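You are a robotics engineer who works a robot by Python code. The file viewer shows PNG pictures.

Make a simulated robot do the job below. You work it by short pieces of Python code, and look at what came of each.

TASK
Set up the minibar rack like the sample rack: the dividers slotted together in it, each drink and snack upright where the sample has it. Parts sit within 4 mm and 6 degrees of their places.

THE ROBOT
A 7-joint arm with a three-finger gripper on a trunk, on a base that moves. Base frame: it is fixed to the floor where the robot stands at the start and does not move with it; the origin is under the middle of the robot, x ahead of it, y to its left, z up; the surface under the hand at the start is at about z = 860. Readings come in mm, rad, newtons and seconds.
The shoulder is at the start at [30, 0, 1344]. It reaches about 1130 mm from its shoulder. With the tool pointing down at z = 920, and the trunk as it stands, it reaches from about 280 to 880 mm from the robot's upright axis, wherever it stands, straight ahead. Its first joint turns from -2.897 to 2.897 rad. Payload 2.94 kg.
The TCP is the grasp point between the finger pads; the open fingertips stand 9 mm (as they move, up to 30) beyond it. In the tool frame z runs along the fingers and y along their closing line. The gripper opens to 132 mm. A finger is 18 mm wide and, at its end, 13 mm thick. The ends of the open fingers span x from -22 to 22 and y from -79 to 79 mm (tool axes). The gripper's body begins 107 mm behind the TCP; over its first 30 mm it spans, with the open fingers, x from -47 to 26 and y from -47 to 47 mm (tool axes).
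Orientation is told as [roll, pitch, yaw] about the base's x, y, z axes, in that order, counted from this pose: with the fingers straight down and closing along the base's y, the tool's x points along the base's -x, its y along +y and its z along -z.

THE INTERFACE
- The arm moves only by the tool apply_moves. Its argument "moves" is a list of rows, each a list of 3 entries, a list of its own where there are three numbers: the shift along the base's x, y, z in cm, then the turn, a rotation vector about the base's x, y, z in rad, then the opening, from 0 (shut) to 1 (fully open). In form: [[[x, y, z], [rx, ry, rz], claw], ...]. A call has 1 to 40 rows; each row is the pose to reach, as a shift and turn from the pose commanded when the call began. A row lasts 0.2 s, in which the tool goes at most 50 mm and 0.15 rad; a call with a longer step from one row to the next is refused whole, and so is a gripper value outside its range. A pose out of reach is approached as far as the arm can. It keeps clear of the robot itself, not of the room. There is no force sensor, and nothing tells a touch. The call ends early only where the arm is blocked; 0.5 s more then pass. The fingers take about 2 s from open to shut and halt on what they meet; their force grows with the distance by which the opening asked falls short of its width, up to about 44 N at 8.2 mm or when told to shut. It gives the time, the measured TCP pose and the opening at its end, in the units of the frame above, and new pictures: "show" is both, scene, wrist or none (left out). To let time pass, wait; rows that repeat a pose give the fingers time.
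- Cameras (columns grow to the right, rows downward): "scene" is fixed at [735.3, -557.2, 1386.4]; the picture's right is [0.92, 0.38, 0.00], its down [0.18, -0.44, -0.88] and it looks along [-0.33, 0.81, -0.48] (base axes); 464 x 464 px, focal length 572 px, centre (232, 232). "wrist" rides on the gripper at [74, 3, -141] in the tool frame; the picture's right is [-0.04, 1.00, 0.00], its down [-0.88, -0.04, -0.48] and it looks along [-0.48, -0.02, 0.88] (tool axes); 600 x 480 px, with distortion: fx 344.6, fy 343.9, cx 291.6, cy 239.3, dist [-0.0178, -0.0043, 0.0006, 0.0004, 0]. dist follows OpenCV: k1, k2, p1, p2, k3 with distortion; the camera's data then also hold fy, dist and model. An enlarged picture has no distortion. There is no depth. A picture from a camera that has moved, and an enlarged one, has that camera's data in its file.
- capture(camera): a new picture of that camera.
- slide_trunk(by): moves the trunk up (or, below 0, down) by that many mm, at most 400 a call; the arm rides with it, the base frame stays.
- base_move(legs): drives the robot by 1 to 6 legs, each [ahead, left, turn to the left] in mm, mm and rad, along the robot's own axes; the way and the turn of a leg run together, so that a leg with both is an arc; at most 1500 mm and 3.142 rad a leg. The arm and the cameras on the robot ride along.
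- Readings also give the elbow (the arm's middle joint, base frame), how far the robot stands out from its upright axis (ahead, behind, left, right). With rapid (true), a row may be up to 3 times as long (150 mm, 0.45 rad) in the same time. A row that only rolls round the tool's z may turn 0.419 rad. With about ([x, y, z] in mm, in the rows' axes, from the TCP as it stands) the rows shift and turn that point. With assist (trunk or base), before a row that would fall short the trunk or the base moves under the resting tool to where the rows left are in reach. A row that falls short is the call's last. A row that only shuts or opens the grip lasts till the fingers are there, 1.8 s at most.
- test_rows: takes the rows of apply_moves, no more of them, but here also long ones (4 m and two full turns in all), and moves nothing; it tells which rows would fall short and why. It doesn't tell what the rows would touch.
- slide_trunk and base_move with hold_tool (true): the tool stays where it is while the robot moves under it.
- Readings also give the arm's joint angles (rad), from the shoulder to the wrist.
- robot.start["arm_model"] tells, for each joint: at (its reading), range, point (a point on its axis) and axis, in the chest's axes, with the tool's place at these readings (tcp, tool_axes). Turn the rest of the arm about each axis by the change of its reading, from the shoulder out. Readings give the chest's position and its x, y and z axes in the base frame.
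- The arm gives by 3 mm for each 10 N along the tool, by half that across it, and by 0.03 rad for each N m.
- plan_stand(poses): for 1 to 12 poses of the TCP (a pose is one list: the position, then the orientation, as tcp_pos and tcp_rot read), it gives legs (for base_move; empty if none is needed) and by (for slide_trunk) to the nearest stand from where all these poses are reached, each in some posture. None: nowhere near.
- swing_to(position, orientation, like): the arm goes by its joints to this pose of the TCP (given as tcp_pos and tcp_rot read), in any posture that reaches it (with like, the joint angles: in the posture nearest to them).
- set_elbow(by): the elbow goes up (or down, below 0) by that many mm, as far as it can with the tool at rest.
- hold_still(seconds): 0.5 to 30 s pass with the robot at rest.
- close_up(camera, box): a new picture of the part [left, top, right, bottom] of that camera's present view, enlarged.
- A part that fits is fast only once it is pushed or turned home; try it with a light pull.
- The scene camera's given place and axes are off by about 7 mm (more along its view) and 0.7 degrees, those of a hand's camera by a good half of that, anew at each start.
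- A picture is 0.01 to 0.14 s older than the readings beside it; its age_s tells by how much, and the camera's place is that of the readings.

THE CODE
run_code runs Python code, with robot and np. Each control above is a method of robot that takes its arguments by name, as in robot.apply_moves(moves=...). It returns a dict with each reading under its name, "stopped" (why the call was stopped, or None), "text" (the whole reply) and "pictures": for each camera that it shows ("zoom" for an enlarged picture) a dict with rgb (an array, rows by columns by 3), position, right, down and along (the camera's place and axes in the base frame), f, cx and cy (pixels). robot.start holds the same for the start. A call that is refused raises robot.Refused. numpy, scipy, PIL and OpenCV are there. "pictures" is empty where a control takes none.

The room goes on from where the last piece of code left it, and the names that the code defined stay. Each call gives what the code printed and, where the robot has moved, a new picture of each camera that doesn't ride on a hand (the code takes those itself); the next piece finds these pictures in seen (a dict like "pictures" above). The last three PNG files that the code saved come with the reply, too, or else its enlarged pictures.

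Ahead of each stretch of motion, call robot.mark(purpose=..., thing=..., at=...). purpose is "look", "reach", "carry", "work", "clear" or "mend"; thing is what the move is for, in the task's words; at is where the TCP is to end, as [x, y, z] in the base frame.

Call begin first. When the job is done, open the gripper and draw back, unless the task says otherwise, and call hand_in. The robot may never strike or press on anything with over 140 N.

Request:
begin()

```text
The code runs in /workdir/runs/start0.
time_s: 0.0
tcp_pos: [514.6, -157.6, 1135.7]
tcp_rot: [-0.001, 0.004, 0.0]
finger_gap: 132.0
joint angles: [0.316, 0.216, 0.461, 1.812, 0.002, 0.651, -0.318]
elbow: [238.2, -68.3, 1710.8]
trunk travel left (down, up): [-407.0, 133.0]
robot x, y, heading: [-2.4, -1.9, -0.001]
stands out: [578.0, 270.0, 274.0, 270.0]
chest position: [4.8, -0.4, 1342.4]
chest axes: [[1.0, 0.0, -0.0042], [0.0, 1.0, 0.0002], [0.0042, -0.0002, 1.0]]
at 0 s; pictures: scene
```

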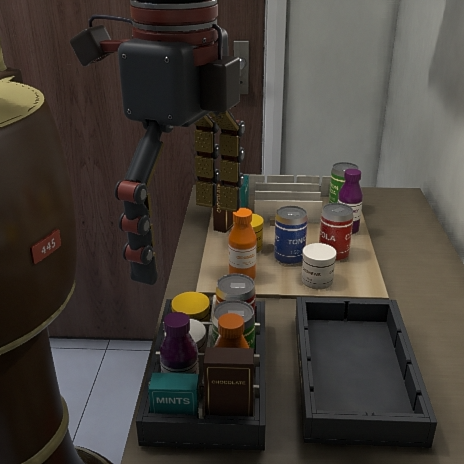

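```python
from PIL import Image
import json
print({k:v for k,v in robot.start.items() if k not in ('pictures',)})
def save(p,name,scale=1):
    im=Image.fromarray(p['rgb'].astype(np.uint8))
    if scale!=1: im=im.resize((int(im.width*scale),int(im.height*scale)),Image.LANCZOS)
    im.save(name)
r=robot.capture(camera='wrist'); w0=r['pictures']['wrist']; save(w0,'w0.png',2)
print({k:v for k,v in w0.items() if k!='rgb'})
r=robot.close_up(camera='scene',box=[130,260,290,460]); z1=r['pictures']['zoom']; save(z1,'z1.png')
print({k:v for k,v in z1.items() if k!='rgb'}, z1['rgb'].shape)
r=robot.close_up(camera='scene',box=[200,150,390,310]); z2=r['pictures']['zoom']; save(z2,'z2.png')
```

```text
{'stopped': None, 'text': 'time_s: 0.0\ntcp_pos: [514.6, -157.6, 1135.7]\ntcp_rot: [-0.001, 0.004, 0.0]\nfinger_gap: 132.0\njoint angles: [0.316, 0.216, 0.461, 1.812, 0.002, 0.651, -0.318]\nelbow: [238.2, -68.3, 1710.8]\ntrunk travel left (down, up): [-407.0, 133.0]\nrobot x, y, heading: [-2.4, -1.9, -0.001]\nstands out: [578.0, 270.0, 274.0, 270.0]\nchest position: [4.8, -0.4, 1342.4]\nchest axes: [[1.0, 0.0, -0.0042], [0.0, 1.0, 0.0002], [0.0042, -0.0002, 1.0]]', 'time_s': 0.0, 'tcp_pos': [514.6, -157.6, 1135.7], 'tcp_rot': [-0.001, 0.004, 0.0], 'finger_gap': 132.0, 'joint angles': [0.316, 0.216, 0.461, 1.812, 0.002, 0.651, -0.318], 'elbow': [238.2, -68.3, 1710.8], 'trunk travel left (down, up)': [-407.0, 133.0], 'robot x, y, heading': [-2.4, -1.9, -0.001], 'stands out': [578.0, 270.0, 274.0, 270.0], 'chest position': [4.8, -0.4, 1342.4], 'chest axes': [[1.0, 0.0, -0.0042], [0.0, 1.0, 0.0002], [0.0042, -0.0002, 1.0]], 'arm_model': {'at': [0.31678, 0.21625, 0.46024, 1.81165, 0.00157, 0.65048, -0.31782], 'range': [[-2.86234, 2.86234], [-1.46608, 2.05949], [-0.45379, 1.65806], [0.03491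, 2.56563], [-2.86234, 2.86234], [-2.00713, 2.00713], [-3.00197, 3.00197]], 'point': [[25.1, 0.3, -176.8], [24.4, 0.3, 1.2], [69.0, -14.6, 219.8], [232.2, -68.2, 368.8], [340.3, -103.6, 289.7], [503.3, -156.8, 67.5], [503.8, -156.8, -2.5]], 'axis': [[0.0042, -0.0002, -1.0], [0.3115, 0.9503, 0.0011], [0.3115, 0.9503, 0.0011], [0.3115, 0.9503, 0.0011], [0.581, -0.1895, -0.7915], [0.3126, 0.9499, 0.002], [0.0073, -0.0003, -1.0]], 'slides': [False, False, False, False, False, False, False], 'tcp': [505.3, -156.8, -200.5], 'tool_axes': [[-1.0, 0.0, -0.0073], [0.0, 1.0, -0.0003], [0.0073, -0.0003, -1.0]]}}
{'position': array([ 439.4, -155.2, 1277.2]), 'right': array([4.180e-02, 9.992e-01, 8.000e-04]), 'down': array([ 0.8797, -0.0372,  0.474 ]), 'along': array([ 0.4737, -0.0191, -0.8805]), 'f': 344.6, 'cx': 291.6, 'cy': 239.3, 'fy': 343.9, 'dist': array([-0.0178, -0.0043,  0.0006,  0.0004,  0.    ]), 'model': 'radial', 'age_s': 0.035}
{'position': array([ 735.3, -557.2, 1386.4]), 'right': array([0.9246, 0.3809, 0.    ]), 'down': array([ 0.1822, -0.4423, -0.8782]), 'along': array([-0.3345,  0.812 , -0.4783]), 'f': 1327.8, 'cx': 283.0, 'cy': -65.0, 'age_s': 0.034} (464, 464, 3)
at 0 s; pictures: w0.png, z1.png, z2.png
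```

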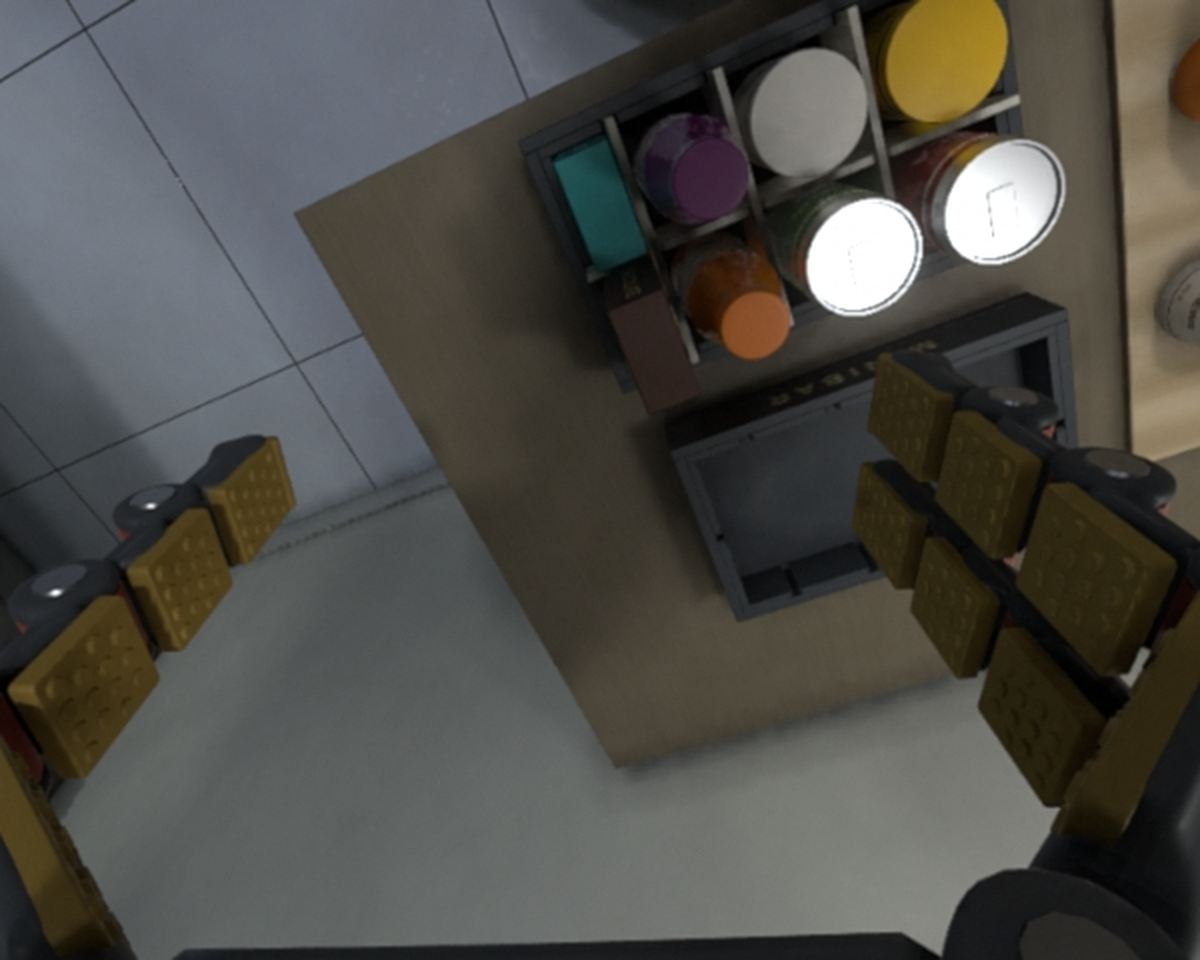

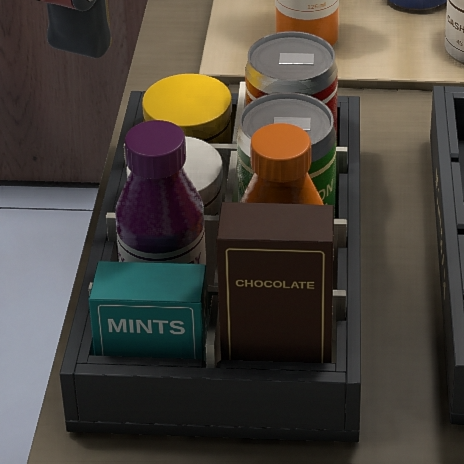

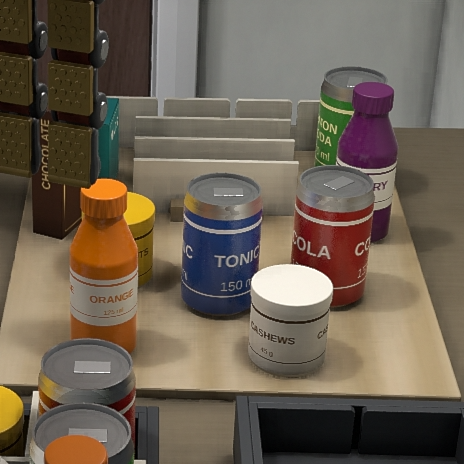

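```python
s0=robot.capture(camera='scene')['pictures']['scene']
r=robot.close_up(camera='scene',box=[240,160,330,250]); z3=r['pictures']['zoom']; save(z3,'z3.png',2)
r=robot.close_up(camera='scene',box=[285,290,445,450]); z4=r['pictures']['zoom']; save(z4,'z4.png',2)
r=robot.close_up(camera='wrist',box=[250,0,550,240]); z5=r['pictures']['zoom']; save(z5,'z5.png',2)
print(z5['rgb'].shape)
```

```text
(479, 600, 3)
at 0 s; pictures: z3.png, z4.png, z5.png
```

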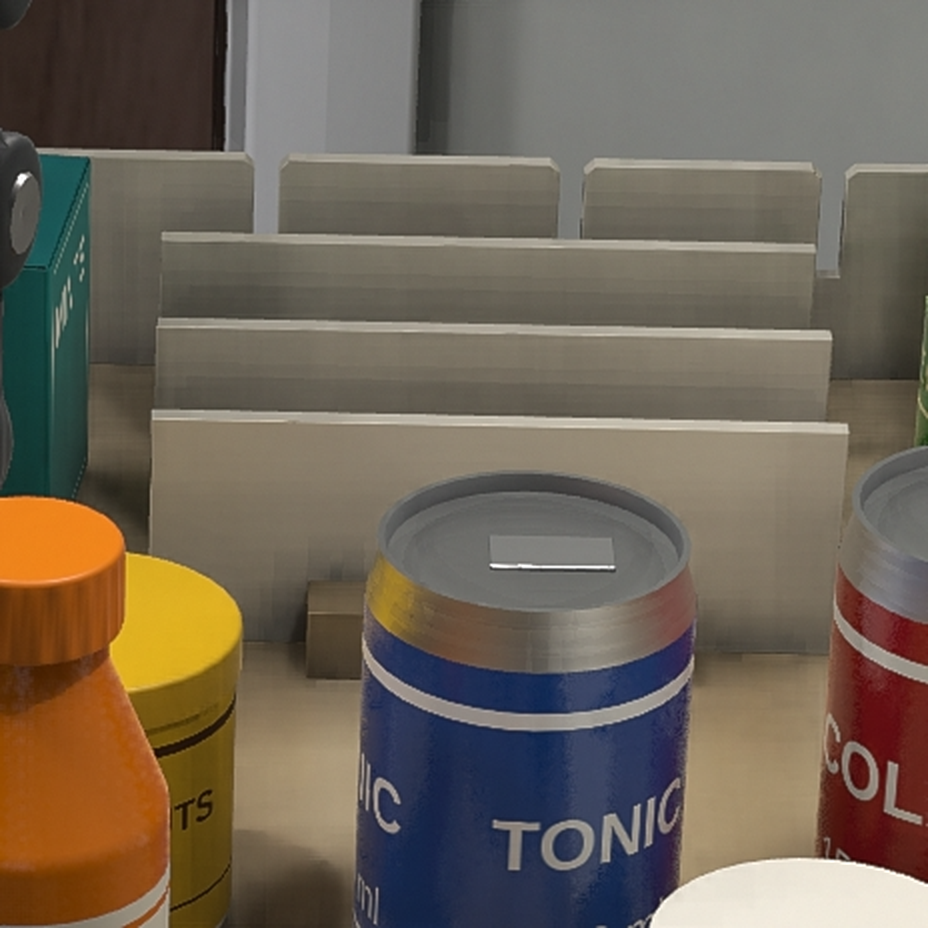

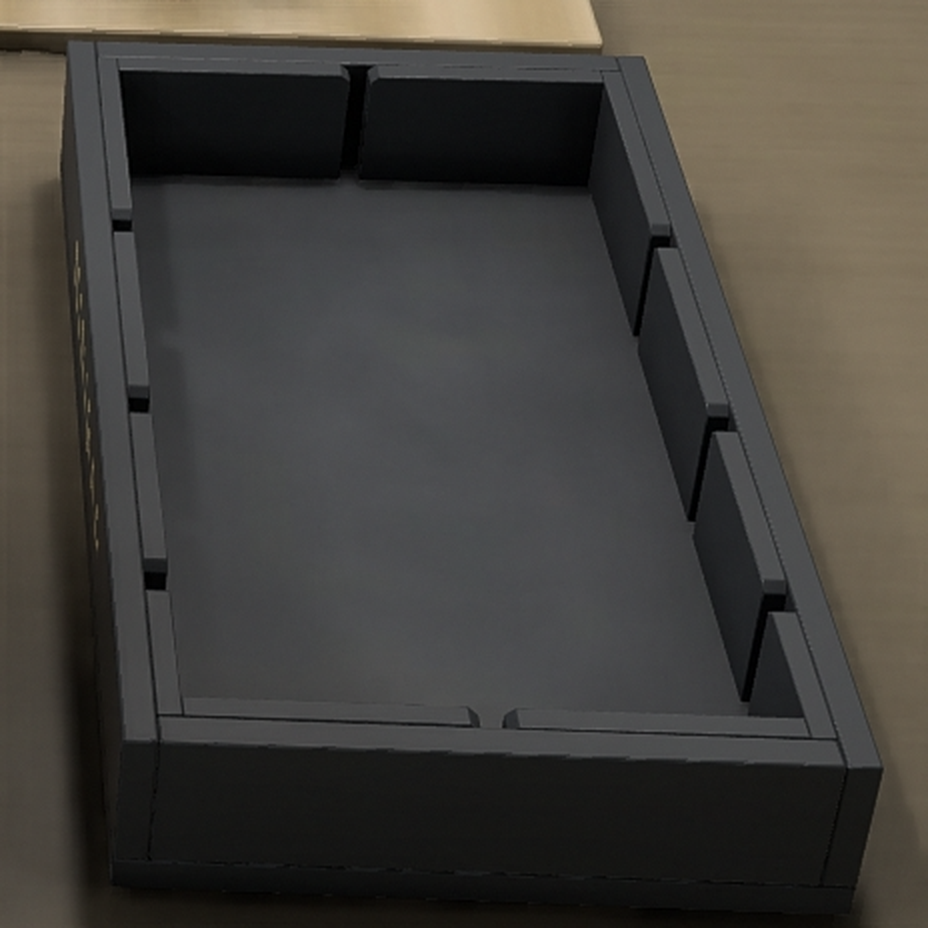

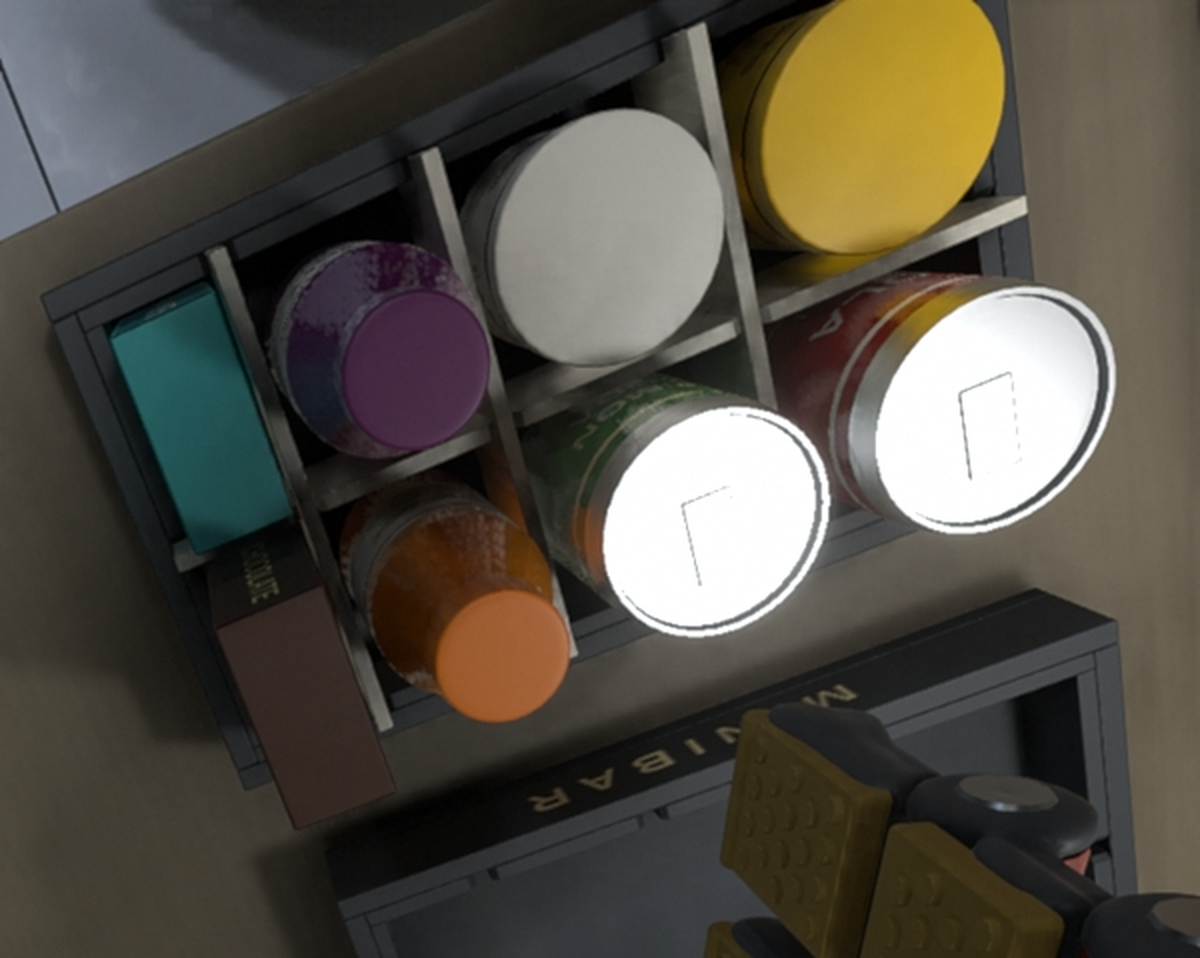

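```python
import cv2
from scipy.spatial.transform import Rotation as Rot
from scipy.optimize import least_squares
np.set_printoptions(precision=1,suppress=True,linewidth=160)
def ray(p,u,v):
    fy=p.get('fy',p['f'])
    if 'dist' in p and p['dist'] is not None:
        K=np.array([[p['f'],0,p['cx']],[0,fy,p['cy']],[0,0,1]])
        x,y=cv2.undistortPoints(np.array([[[u,v]]],float),K,np.array(p['dist'],float))[0,0]
    else:
        x=(u-p['cx'])/p['f']; y=(v-p['cy'])/fy
    d=np.array(p['along'])+x*np.array(p['right'])+y*np.array(p['down'])
    return np.array(p['position'],float),d/np.linalg.norm(d)
def bp(p,u,v,z,s=1):
    o,d=ray(p,(u+0.5)/s-0.5,(v+0.5)/s-0.5); return o+d*(z-o[2])/d[2]
def proj(p,X):
    X=np.atleast_2d(X)-np.array(p['position'])
    x=X@np.array(p['right']);y=X@np.array(p['down']);z=X@np.array(p['along'])
    x=x/z;y=y/z
    if 'dist' in p and p['dist'] is not None:
        k1,k2,p1,p2,k3=p['dist']; r2=x*x+y*y; f=1+k1*r2+k2*r2*r2+k3*r2**3
        x,y=x*f+2*p1*x*y+p2*(r2+2*x*x), y*f+p1*(r2+2*y*y)+2*p2*x*y
    return np.stack([p['f']*x+p['cx'],p.get('fy',p['f'])*y+p['cy']],1)
def tri(obs):
    A=np.zeros((3,3));b=np.zeros(3);L=[]
    for p,u,v,s in obs:
        o,d=ray(p,(u+0.5)/s-0.5,(v+0.5)/s-0.5);M=np.eye(3)-np.outer(d,d);A+=M;b+=M@o;L.append((o,M))
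    X=np.linalg.solve(A,b)
    return X,np.array([np.linalg.norm(M@(X-o)) for o,M in L])
print('empty rack top corners')
print(tri([(z4,68,41,2),(w0,1066,309,2)]))
print(tri([(z4,121,739,2),(w0,670,451,2)]))
print(tri([(z4,882,767,2),(w0,740,620,2)]))
print('bottom', tri([(z4,111,884,2),(w0,665,424,2)]))
print('sample', tri([(z1,61,374,1),(z5,41,296,2)]),tri([(z1,360,379,1),(z5,245,789,2)]))
print('choc', tri([(z1,218,238,1),(z5,218,629,2)]),tri([(z1,334,241,1),(z5,296,828,2)]))
print('caps', tri([(z1,281,139,1),(z5,502,656,2)]),tri([(z1,155,136,1),(z5,417,370,2)]))
print('yellow', tri([(z1,187,100,1),(z5,873,118,2)]))
print('cans', tri([(z1,292,58,1),(z5,994,408,2)]),tri([(z1,286,123,1),(z5,716,520,2)]))
for nm,u,v in [('far L',68,41),('far R',644,57),('near L',121,739),('near R',882,767)]: print(nm,bp(z4,u,v,900,2))
```

```text
empty rack top corners
(array([553.7, 119.8, 893.2]), array([7.2, 7.2]))
(array([ 631.4, -105.7,  899.7]), array([6.8, 6.8]))
(array([768.3, -53.9, 896.3]), array([5.6, 5.6]))
bottom (array([ 631.4, -104.4,  859. ]), array([6.9, 6.9]))
sample (array([ 458.4, -182.8,  902.6]), array([8.3, 8.3])) (array([ 592.4, -133.5,  902.2]), array([7.6, 7.6]))
choc (array([ 524.9, -142.5,  974. ]), array([7.4, 7.4])) (array([ 575.1, -124.5,  973.3]), array([7.2, 7.2]))
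caps (array([530.3, -79.7, 986.3]), array([7.5, 7.5])) (array([ 471.5, -101.5,  987.7]), array([8., 8.]))
yellow (array([429.9,  11.6, 921.8]), array([9.4, 9.4]))
cans (array([488. ,  39.2, 948.3]), array([7.9, 7.9])) (array([509.8, -22.8, 950.8]), array([7.4, 7.4]))
far L [559.1 120.  900. ]
far R [695.1 168.5 900. ]
near L [635.6 -99.4 900. ]
near R [771.4 -51.  900. ]
at 0 s; pictures: none, as the robot has not moved
```

```python
TH=np.radians(20)
U=np.array([np.cos(TH),np.sin(TH),0]);V=np.array([-np.sin(TH),np.cos(TH),0]);Z=np.array([0,0,1.])
def uv(X): X=np.array(X); return np.array([X@U,X@V,X[2]])
def xy(u,v,z): return u*U+v*V+z*Z
for nm,u,v in [('far L',68,41),('far R',644,57),('near L',121,739),('near R',882,767),('gL1',154,577),('gL2',138,402),('gL3',122,222),('gR1',773,598),('gR2',717,421),('gR3',661,239),('gN',490,718),('gF',358,72)]: print(nm,uv(bp(z4,u,v,900,2)))
print('table corner',uv(bp(w0,617,768,860,2)),uv(bp(w0,296,212,860,2)), 'scene far right',uv(bp(s0,421,188,860)),uv(bp(s0,463,262,860)))
print('tray',uv(bp(z4,603,44,866,2)),uv(bp(s0,197,292,866)))
for z in (910,915,920):
  print(z)
  for nm,u,v in [('c1L',152,414),('c1R',848,428),('c2L',157,323),('c2R',831,335),('c3L',162,236),('c3R',815,247),('s1',266,156),('s2',571,161),('s3',833,167)]: print('  ',nm,uv(bp(z3,u,v,z,2)))
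print('c1 bottom',uv(bp(z3,270,643,866,2)),uv(bp(z3,760,654,866,2)), 'long bottom',uv(bp(z3,120,364,866,2)),uv(bp(z3,880,379,866,2)))
r=robot.close_up(camera='scene',box=[195,160,285,250]); z6=r['pictures']['zoom']; save(z6,'z6.png',2)
r=robot.close_up(camera='scene',box=[295,150,385,240]); z7=r['pictures']['zoom']; save(z7,'z7.png',2)
r=robot.close_up(camera='scene',box=[40,0,330,290]); z8=r['pictures']['zoom']; save(z8,'z8.png',2)
```

```text
far L [566.4 -78.4 900. ]
far R [710.9 -79.4 900. ]
near L [ 563.3 -310.8  900. ]
near R [ 707.5 -311.8  900. ]
gL1 [ 573.1 -267.1  900. ]
gL2 [ 573.9 -214.1  900. ]
gL3 [ 574.9 -151.4  900. ]
gR1 [ 697.6 -267.8  900. ]
gR2 [ 698.3 -215.   900. ]
gR3 [ 699.6 -152.6  900. ]
gN [ 635.  -302.4  900. ]
gF [638.1 -88.9 900. ]
table corner [ 849.9 -465.6  860. ] [ 344.1 -467.3  860. ] scene far right [874.3 414.  860. ] [869.5  97.6 860. ]
tray [715.8 -25.1 866. ] [413.1 -22.6 866. ]
910
   c1L [502.5 229.9 910. ]
   c1R [632.6 229.2 910. ]
   c2L [503.2 271.1 910. ]
   c2R [633.4 270.9 910. ]
   c3L [503.9 313.1 910. ]
   c3R [634.1 313.1 910. ]
   s1 [525.1 355.  910. ]
   s2 [587.9 355.  910. ]
   s3 [641.6 354.1 910. ]
915
   c1L [502.4 219.3 915. ]
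   c1R [631.2 218.7 915. ]
   c2L [503.1 260.1 915. ]
   c2R [632. 260. 915.]
   c3L [503.9 301.7 915. ]
   c3R [632.7 301.6 915. ]
   s1 [524.9 343.2 915. ]
   s2 [587.  343.1 915. ]
   s3 [640.1 342.2 915. ]
920
   c1L [502.4 208.8 920. ]
   c1R [629.8 208.1 920. ]
   c2L [503.1 249.1 920. ]
   c2R [630.6 249.  920. ]
   c3L [503.8 290.2 920. ]
   c3R [631.3 290.2 920. ]
   s1 [524.6 331.3 920. ]
   s2 [586.1 331.3 920. ]
   s3 [638.6 330.4 920. ]
c1 bottom [525.8 222.1 866. ] [618.6 221.5 866. ] long bottom [495.8 346.8 866. ] [653.8 346.  866. ]
at 0 s; pictures: z6.png, z7.png, z8.png
```

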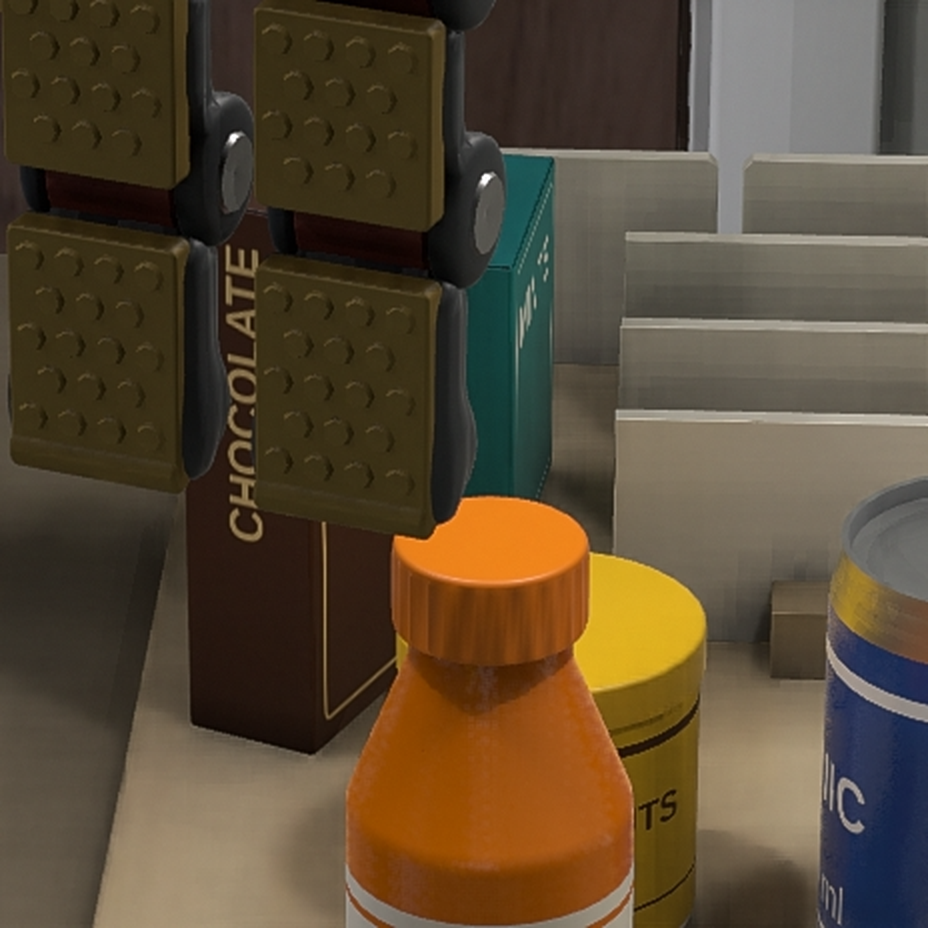

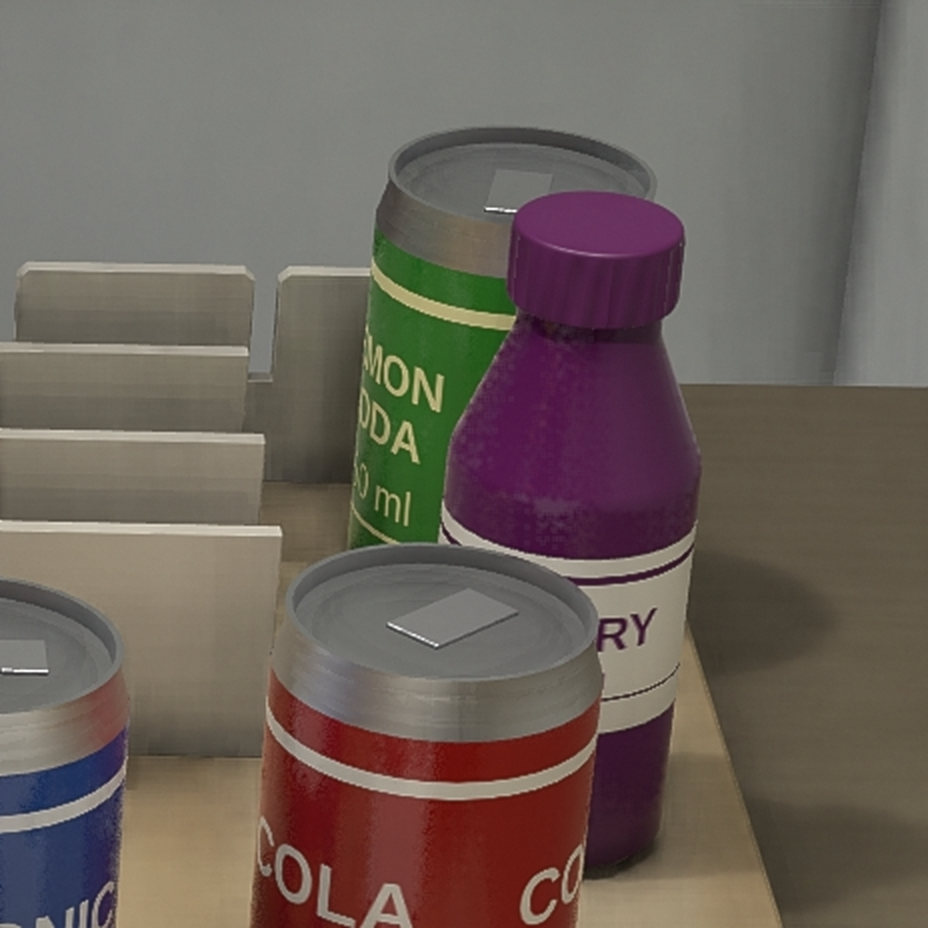

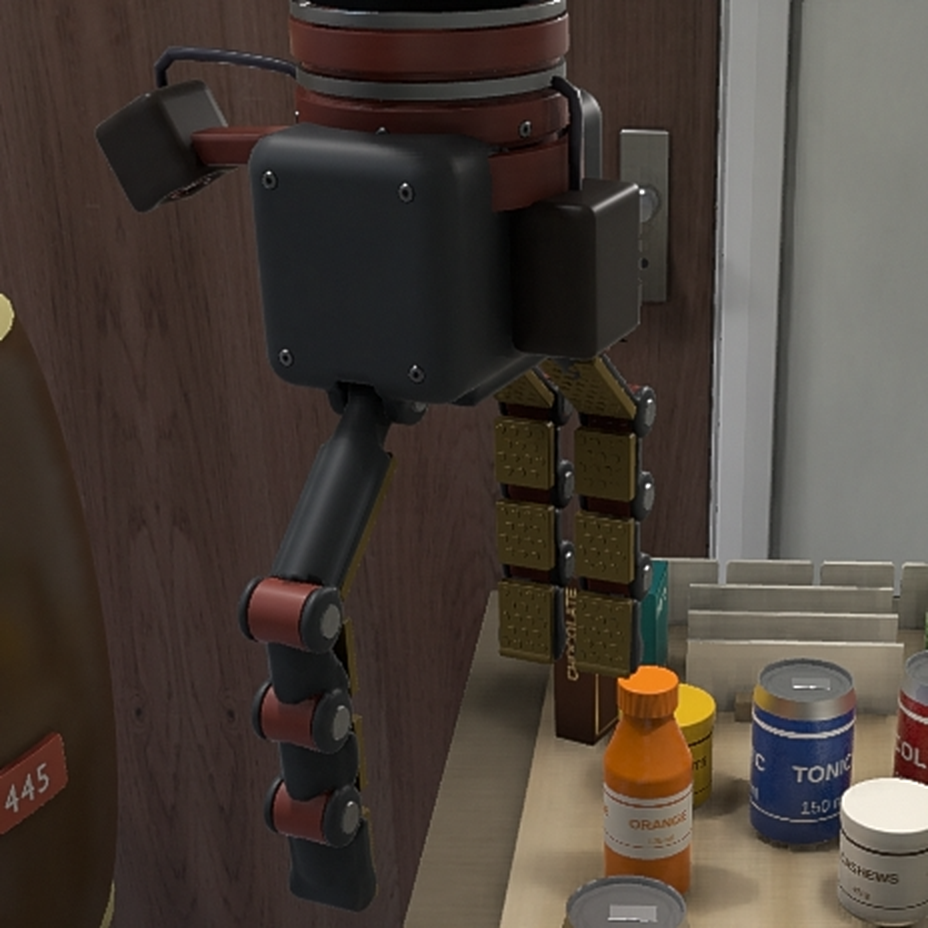

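```python
import time, pickle
def mosaic(cam,n=4):
    base=robot.capture(camera=cam)['pictures'][cam]
    H,W=base['rgb'].shape[:2]
    f=base['f']*n; cx=(base['cx']+0.5)*n-0.5; cy=(base['cy']+0.5)*n-0.5
    out=np.zeros((H*n,W*n,3),np.uint8)
    info=[]
    for i in range(n):
        for j in range(n):
            b=[j*W/n,i*H/n,(j+1)*W/n,(i+1)*H/n]
            z=robot.close_up(camera=cam,box=[int(round(x)) for x in b])['pictures']['zoom']
            info.append((b,z['rgb'].shape,z['f'],z['cx'],z['cy']))
            s=f/z['f']
            M=np.array([[s,0,cx-s*z['cx']],[0,s,cy-s*z['cy']]])
            w=cv2.warpAffine(z['rgb'].astype(np.uint8),M,(W*n,H*n),flags=cv2.INTER_LINEAR,borderMode=cv2.BORDER_REPLICATE)
            m=cv2.warpAffine(np.ones(z['rgb'].shape[:2],np.uint8),M,(W*n,H*n),flags=cv2.INTER_NEAREST)
            m2=cv2.dilate(m,np.ones((7,7),np.uint8))
            empty=(out.sum(2)==0)&(m2>0)
            out[empty]=w[empty]
            out[m>0]=w[m>0]
    p=dict(rgb=out,position=np.array(z['position']),right=np.array(z['right']),down=np.array(z['down']),along=np.array(z['along']),f=f,cx=cx,cy=cy,cam=cam,info=info,base=base)
    return p
t=time.time(); W0=mosaic('wrist'); print(time.time()-t)
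for i in W0['info']: print(i)
t=time.time(); S0=mosaic('scene'); print(time.time()-t)
for i in S0['info'][:6]: print(i)
save(W0,'W0.png',0.6); save(S0,'S0.png',0.75)
```

```text
11.264216423034668
([0.0, 0.0, 150.0, 120.0], (479, 600, 3), 1293.9, 1133.2, 930.6)
([150.0, 0.0, 300.0, 120.0], (479, 600, 3), 1333.4, 562.0, 942.4)
([300.0, 0.0, 450.0, 120.0], (479, 600, 3), 1332.4, -27.2, 942.1)
([450.0, 0.0, 600.0, 120.0], (479, 600, 3), 1290.5, -595.2, 929.4)
([0.0, 120.0, 150.0, 240.0], (479, 600, 3), 1329.6, 1148.4, 473.7)
([150.0, 120.0, 300.0, 240.0], (479, 600, 3), 1362.6, 565.2, 475.9)
([300.0, 120.0, 450.0, 240.0], (479, 600, 3), 1362.6, -31.8, 475.9)
([450.0, 120.0, 600.0, 240.0], (479, 600, 3), 1326.6, -612.0, 473.3)
([0.0, 240.0, 150.0, 360.0], (479, 600, 3), 1331.7, 1149.2, 0.2)
([150.0, 240.0, 300.0, 360.0], (479, 600, 3), 1364.5, 565.2, -2.8)
([300.0, 240.0, 450.0, 360.0], (479, 600, 3), 1364.5, -32.1, -2.8)
([450.0, 240.0, 600.0, 360.0], (479, 600, 3), 1328.9, -612.9, 0.7)
([0.0, 360.0, 150.0, 480.0], (479, 600, 3), 1301.8, 1136.9, -459.4)
([150.0, 360.0, 300.0, 480.0], (479, 600, 3), 1338.9, 562.6, -470.8)
([300.0, 360.0, 450.0, 480.0], (479, 600, 3), 1338.0, -28.1, -470.5)
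([450.0, 360.0, 600.0, 480.0], (479, 600, 3), 1299.2, -599.9, -458.5)
7.502432107925415
([0.0, 0.0, 116.0, 116.0], (464, 464, 3), 2289.3, 928.0, 928.0)
([116.0, 0.0, 232.0, 116.0], (464, 464, 3), 2289.3, 464.0, 928.0)
([232.0, 0.0, 348.0, 116.0], (464, 464, 3), 2289.3, 0.0, 928.0)
([348.0, 0.0, 464.0, 116.0], (464, 464, 3), 2289.3, -464.0, 928.0)
([0.0, 116.0, 116.0, 232.0], (464, 464, 3), 2289.3, 928.0, 464.0)
([116.0, 116.0, 232.0, 232.0], (464, 464, 3), 2289.3, 464.0, 464.0)
at 0 s; pictures: W0.png, S0.png
```

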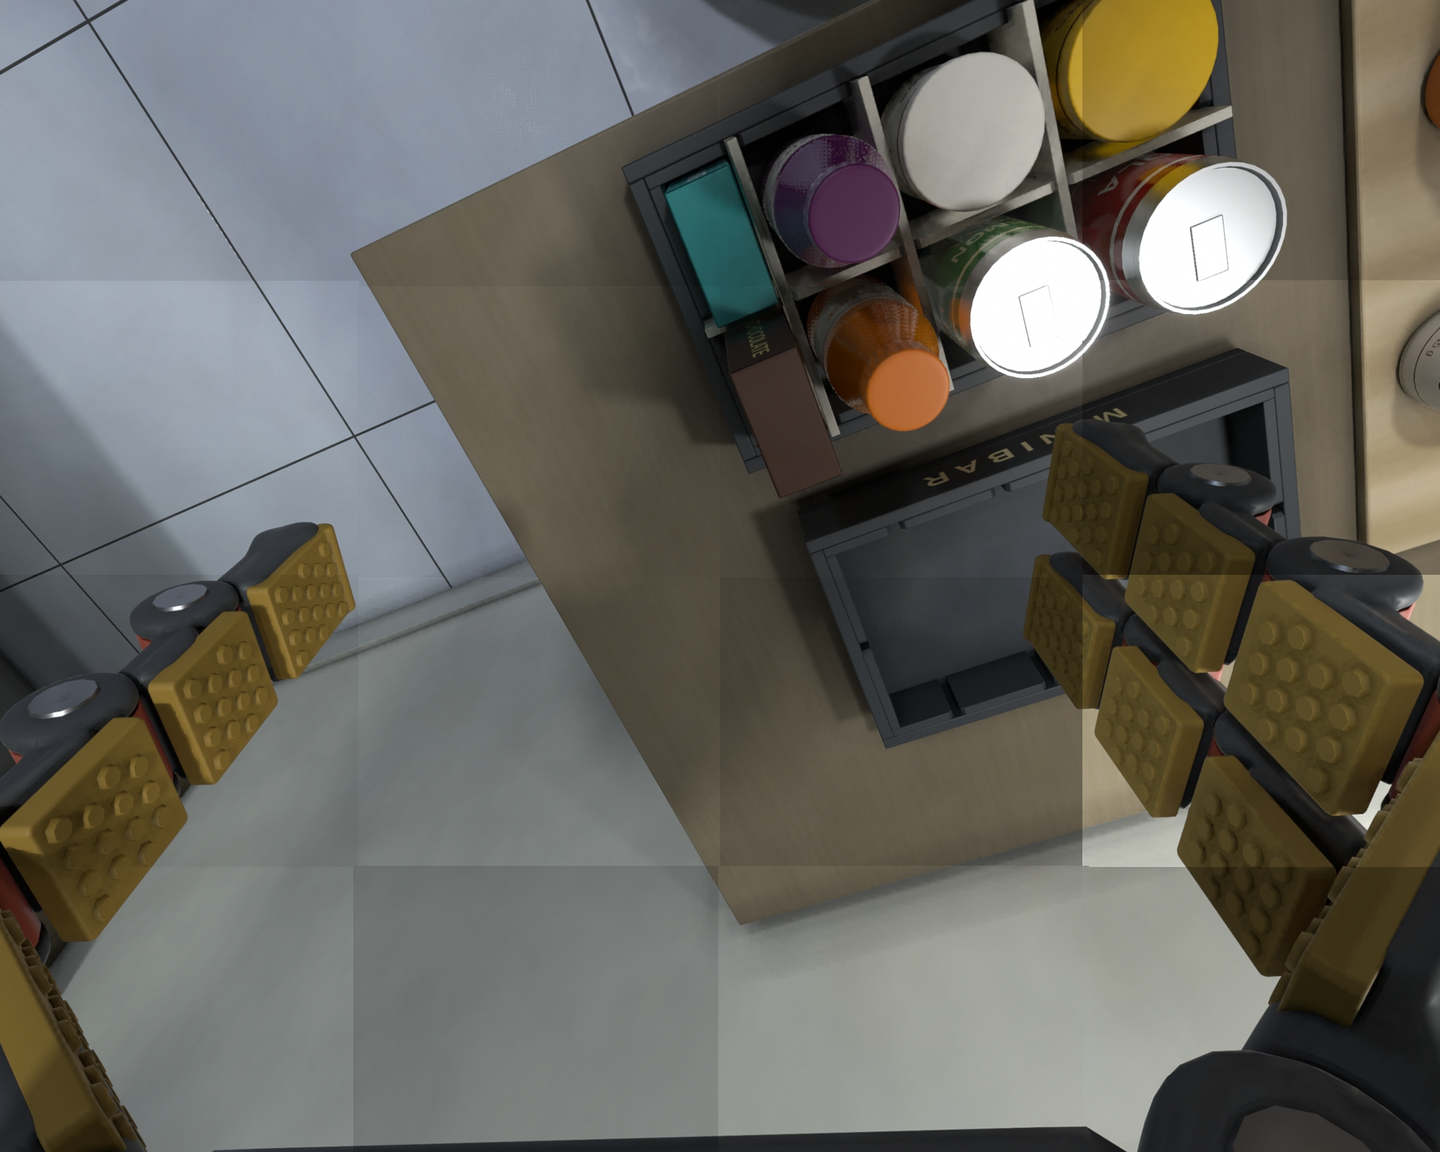

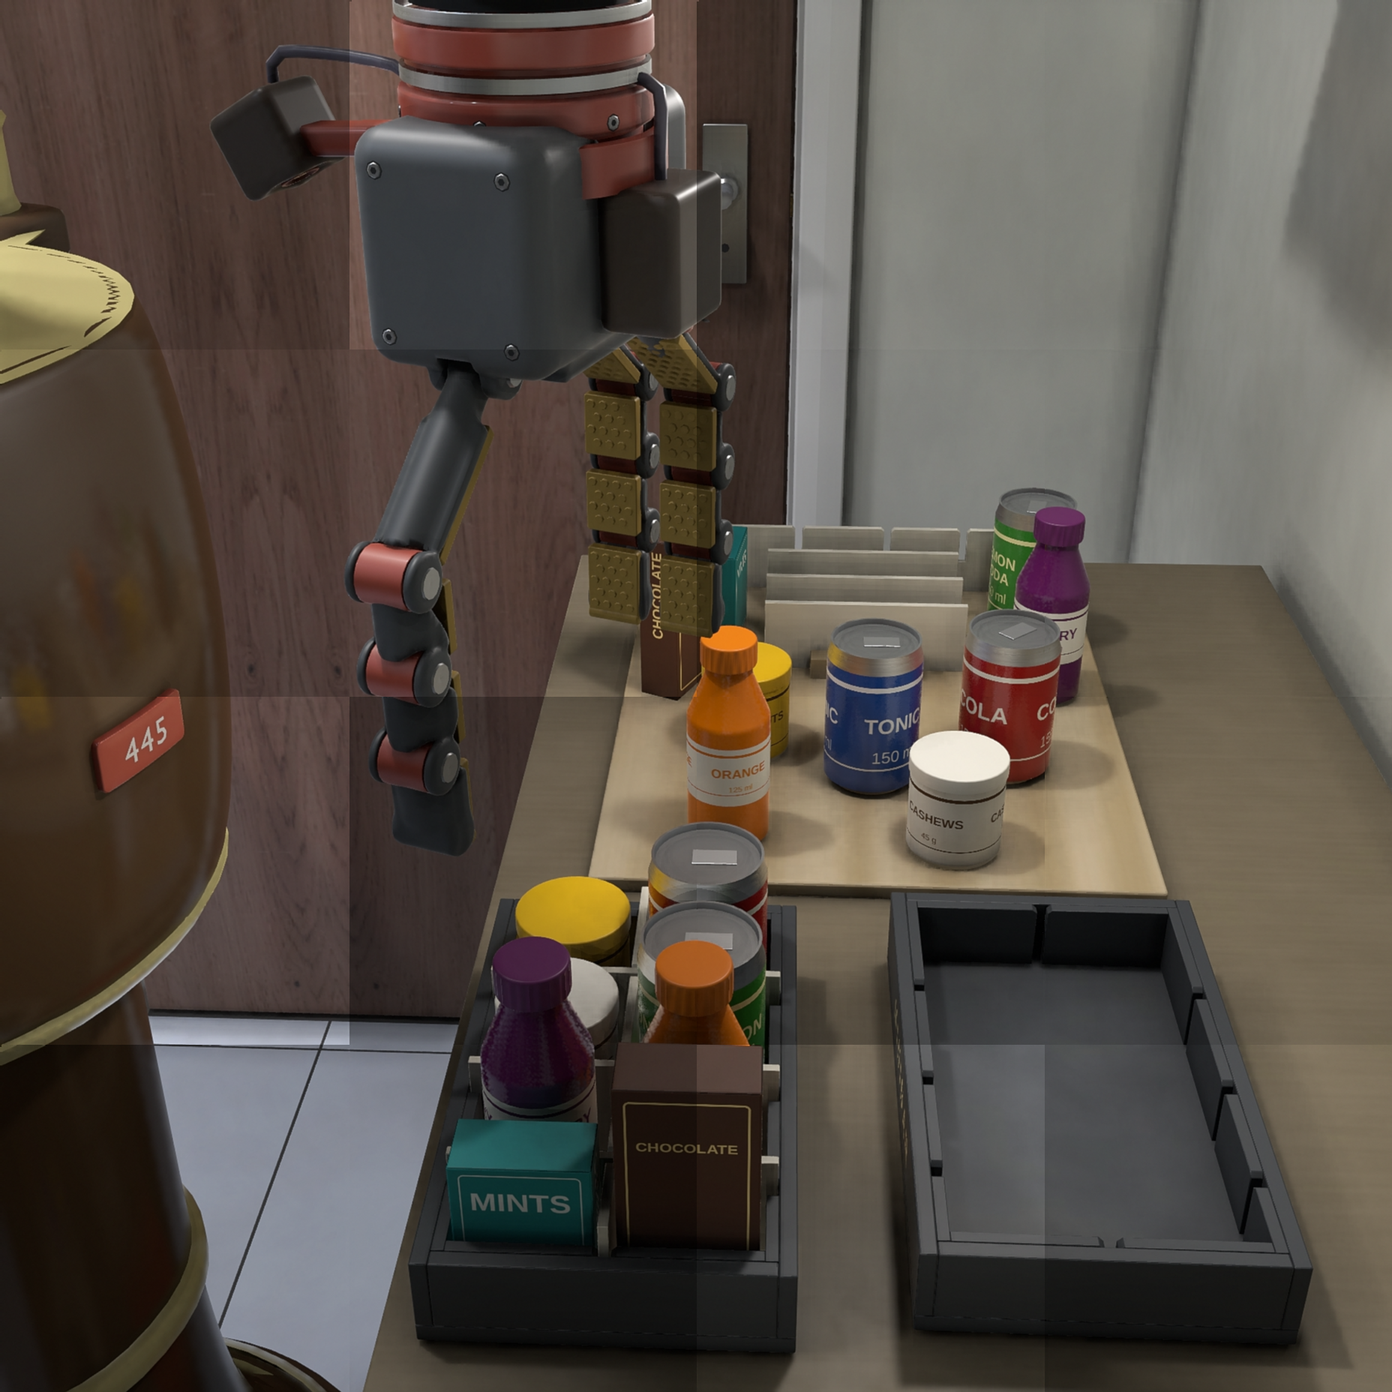

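```python
R0=np.diag([-1.,1,-1])
def Rof(rpy): return Rot.from_euler('xyz',rpy)
state={'r':robot.start}
cmd={'p':np.array(robot.start['tcp_pos'],float),'R':Rof(robot.start['tcp_rot']),'g':1.0}
LOG=[]
def show(r):
    p=np.array(r['tcp_pos']); e=np.degrees(r['tcp_rot'])
    print('t',r['time_s'],'uvz',np.round(uv(p),1),'rpy',np.array2string(e-[0,0,20],precision=2),'(yaw rel table) gap',r['finger_gap'],'stopped',r['stopped'],'| cmd',np.round(uv(cmd['p']),1),'q',np.array2string(np.array(r['joint angles']),precision=2))
def Ry(yaw_rel): return Rot.from_euler('z',np.radians(yaw_rel)+TH)
def plan(wps,vmax=40,wmax=0.13,acc=14,blend=25,nmin=1):
    """wps: list of (uvz, Rotation or yaw_rel deg or None, gap mm or None). Smooth path with rounded corners; returns list of (p,R,g)"""
    P=[cmd['p']];Rs=[cmd['R']];G=[cmd['g']]
    for w in wps:
        P.append(xy(*w[0]))
        r=w[1] if len(w)>1 else None
        Rs.append(Rs[-1] if r is None else (r if isinstance(r,Rot) else Ry(r)))
        g=w[2] if len(w)>2 else None
        G.append(G[-1] if g is None else g/132.)
    # dense path in a metric of rows
    pts=[]
    rv=[np.zeros(3)]
    for i in range(1,len(P)):
        rv.append(rv[-1]+(Rs[i]*Rs[i-1].inv()).as_rotvec())
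    k=vmax/wmax
    L=[max(np.linalg.norm(P[i+1]-P[i]),k*np.linalg.norm(rv[i+1]-rv[i]),1e-3) for i in range(len(P)-1)]
    S=np.concatenate([[0],np.cumsum(L)])
    from scipy.spatial.transform import Slerp
    sl=Slerp(S,Rot.concatenate(Rs))
    P=np.array(P)
    def pos(s): return np.array([np.interp(s,S,P[:,j]) for j in range(3)])
    tot=S[-1]
    # trapezoid
    n=nmin
    while True:
        st=np.array([min(vmax,acc*(i+1),acc*(n-i)) for i in range(n)],float)
        if st.sum()>=tot: break
        n+=1
    ss=np.cumsum(st)*tot/st.sum(); ss[-1]=tot
    out=[]
    for s in ss:
        b=min(blend,s,tot-s)
        sm=np.linspace(s-b,s+b,9).clip(0,tot)
        p=np.mean([pos(x) for x in sm],0)
        out.append((p,sl(sm).mean() if b>0 else sl(min(s,tot)),float(np.interp(s,S,G))))
    return out
def rows_of(path):
    return [[[float(x) for x in (p-cmd['p'])/10],[float(x) for x in (R*cmd['R'].inv()).as_rotvec()],float(np.clip(g,0,1))] for p,R,g in path]
def run(path,**kw):
    r=robot.apply_moves(moves=rows_of(path),**kw)
    cmd['p'],cmd['R'],cmd['g']=path[-1]
    state['r']=r; LOG.append(r['text']); show(r)
    if r['stopped'] : print(r['text'])
    return r
def go(wps,**kw): return run(plan(wps,**kw))
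def mark(purpose,thing,uvz): robot.mark(purpose=purpose,thing=thing,at=[float(round(x,1)) for x in xy(*uvz)])
test=[(xy(*a),Ry(b),1.0) for a,b in [((600,-195,1085),0),((570,100,1085),0),((565,346,1000),0),((565,346,925),0),((565,346,1050),0),((636,-195,1000),90),((636,-195,925),90),((670,-290,930),0),((670,-290,930),90),((700,280,940),0)]]
print(robot.test_rows(moves=rows_of(test))['text'])
test=[(xy(*a),Ry(b),1.0) for a,b in [((565,346,1050),0),((636,-195,1000),-90),((636,-195,925),-90),((670,-290,930),-90)]]
print(robot.test_rows(moves=rows_of(test))['text'])
mark('reach','long divider',(565,346,925))
r=go([((605,-195,1085),0)])
W1=mosaic('wrist'); W1['r']=r; save(W1,'W1.png',0.6)
```

```text
every row is in reach
every row is in reach
t 2.8 uvz [ 604.  -194.3 1087.8] rpy [ 0.23 -0.11 -0.29] (yaw rel table) gap 132.0 stopped None | cmd [ 605. -195. 1085.] q [-0.04  0.46  0.43  1.55  0.01  0.69 -0.31]
at 3 s; pictures: scene, W1.png
```

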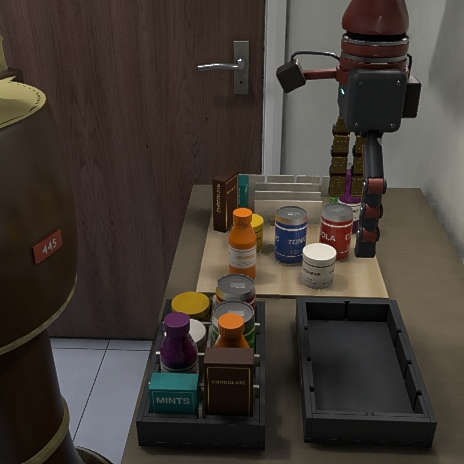

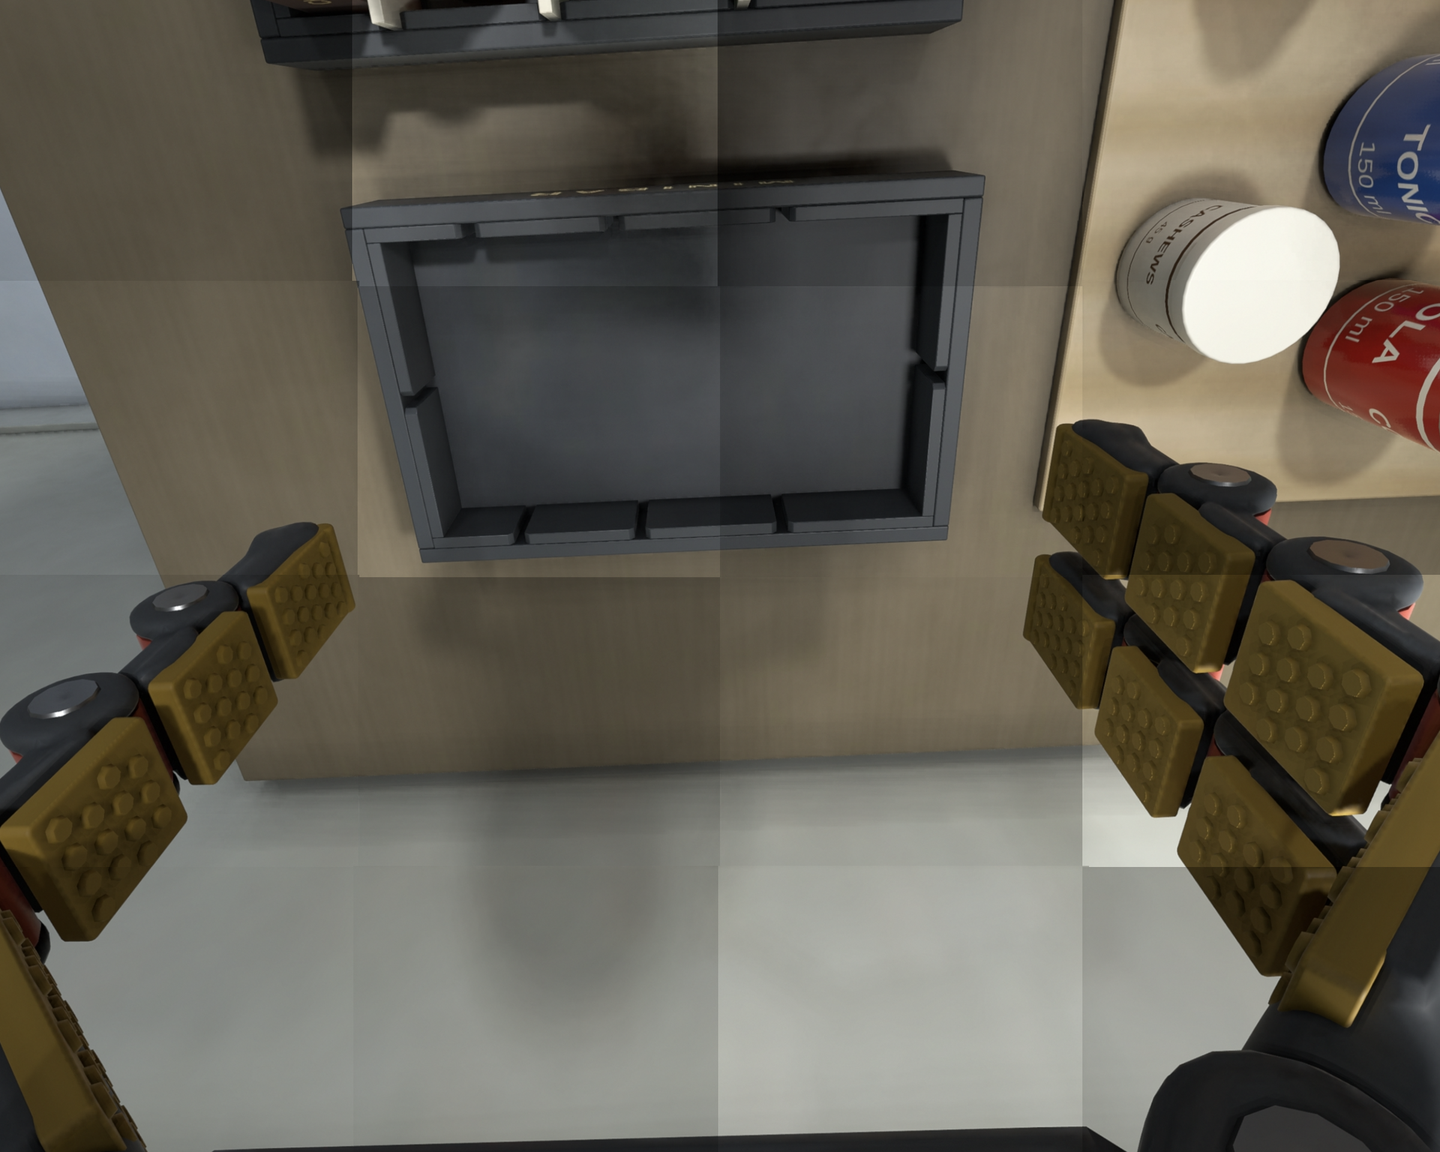

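```python
S1=mosaic('scene'); S1['r']=r
r=go([((560,150,1085),0)])
W2=mosaic('wrist'); W2['r']=r; save(W2,'W2.png',0.6)
S2=mosaic('scene'); S2['r']=r
save(S1,'S1.png',0.75)
```

```text
t 5.4 uvz [ 561.9  152.5 1086.4] rpy [0.   0.   0.11] (yaw rel table) gap 132.0 stopped None | cmd [ 560.  150. 1085.] q [-0.64  0.36  0.49  1.67  0.    0.62  0.29]
at 5 s; pictures: scene, W2.png, S1.png
```

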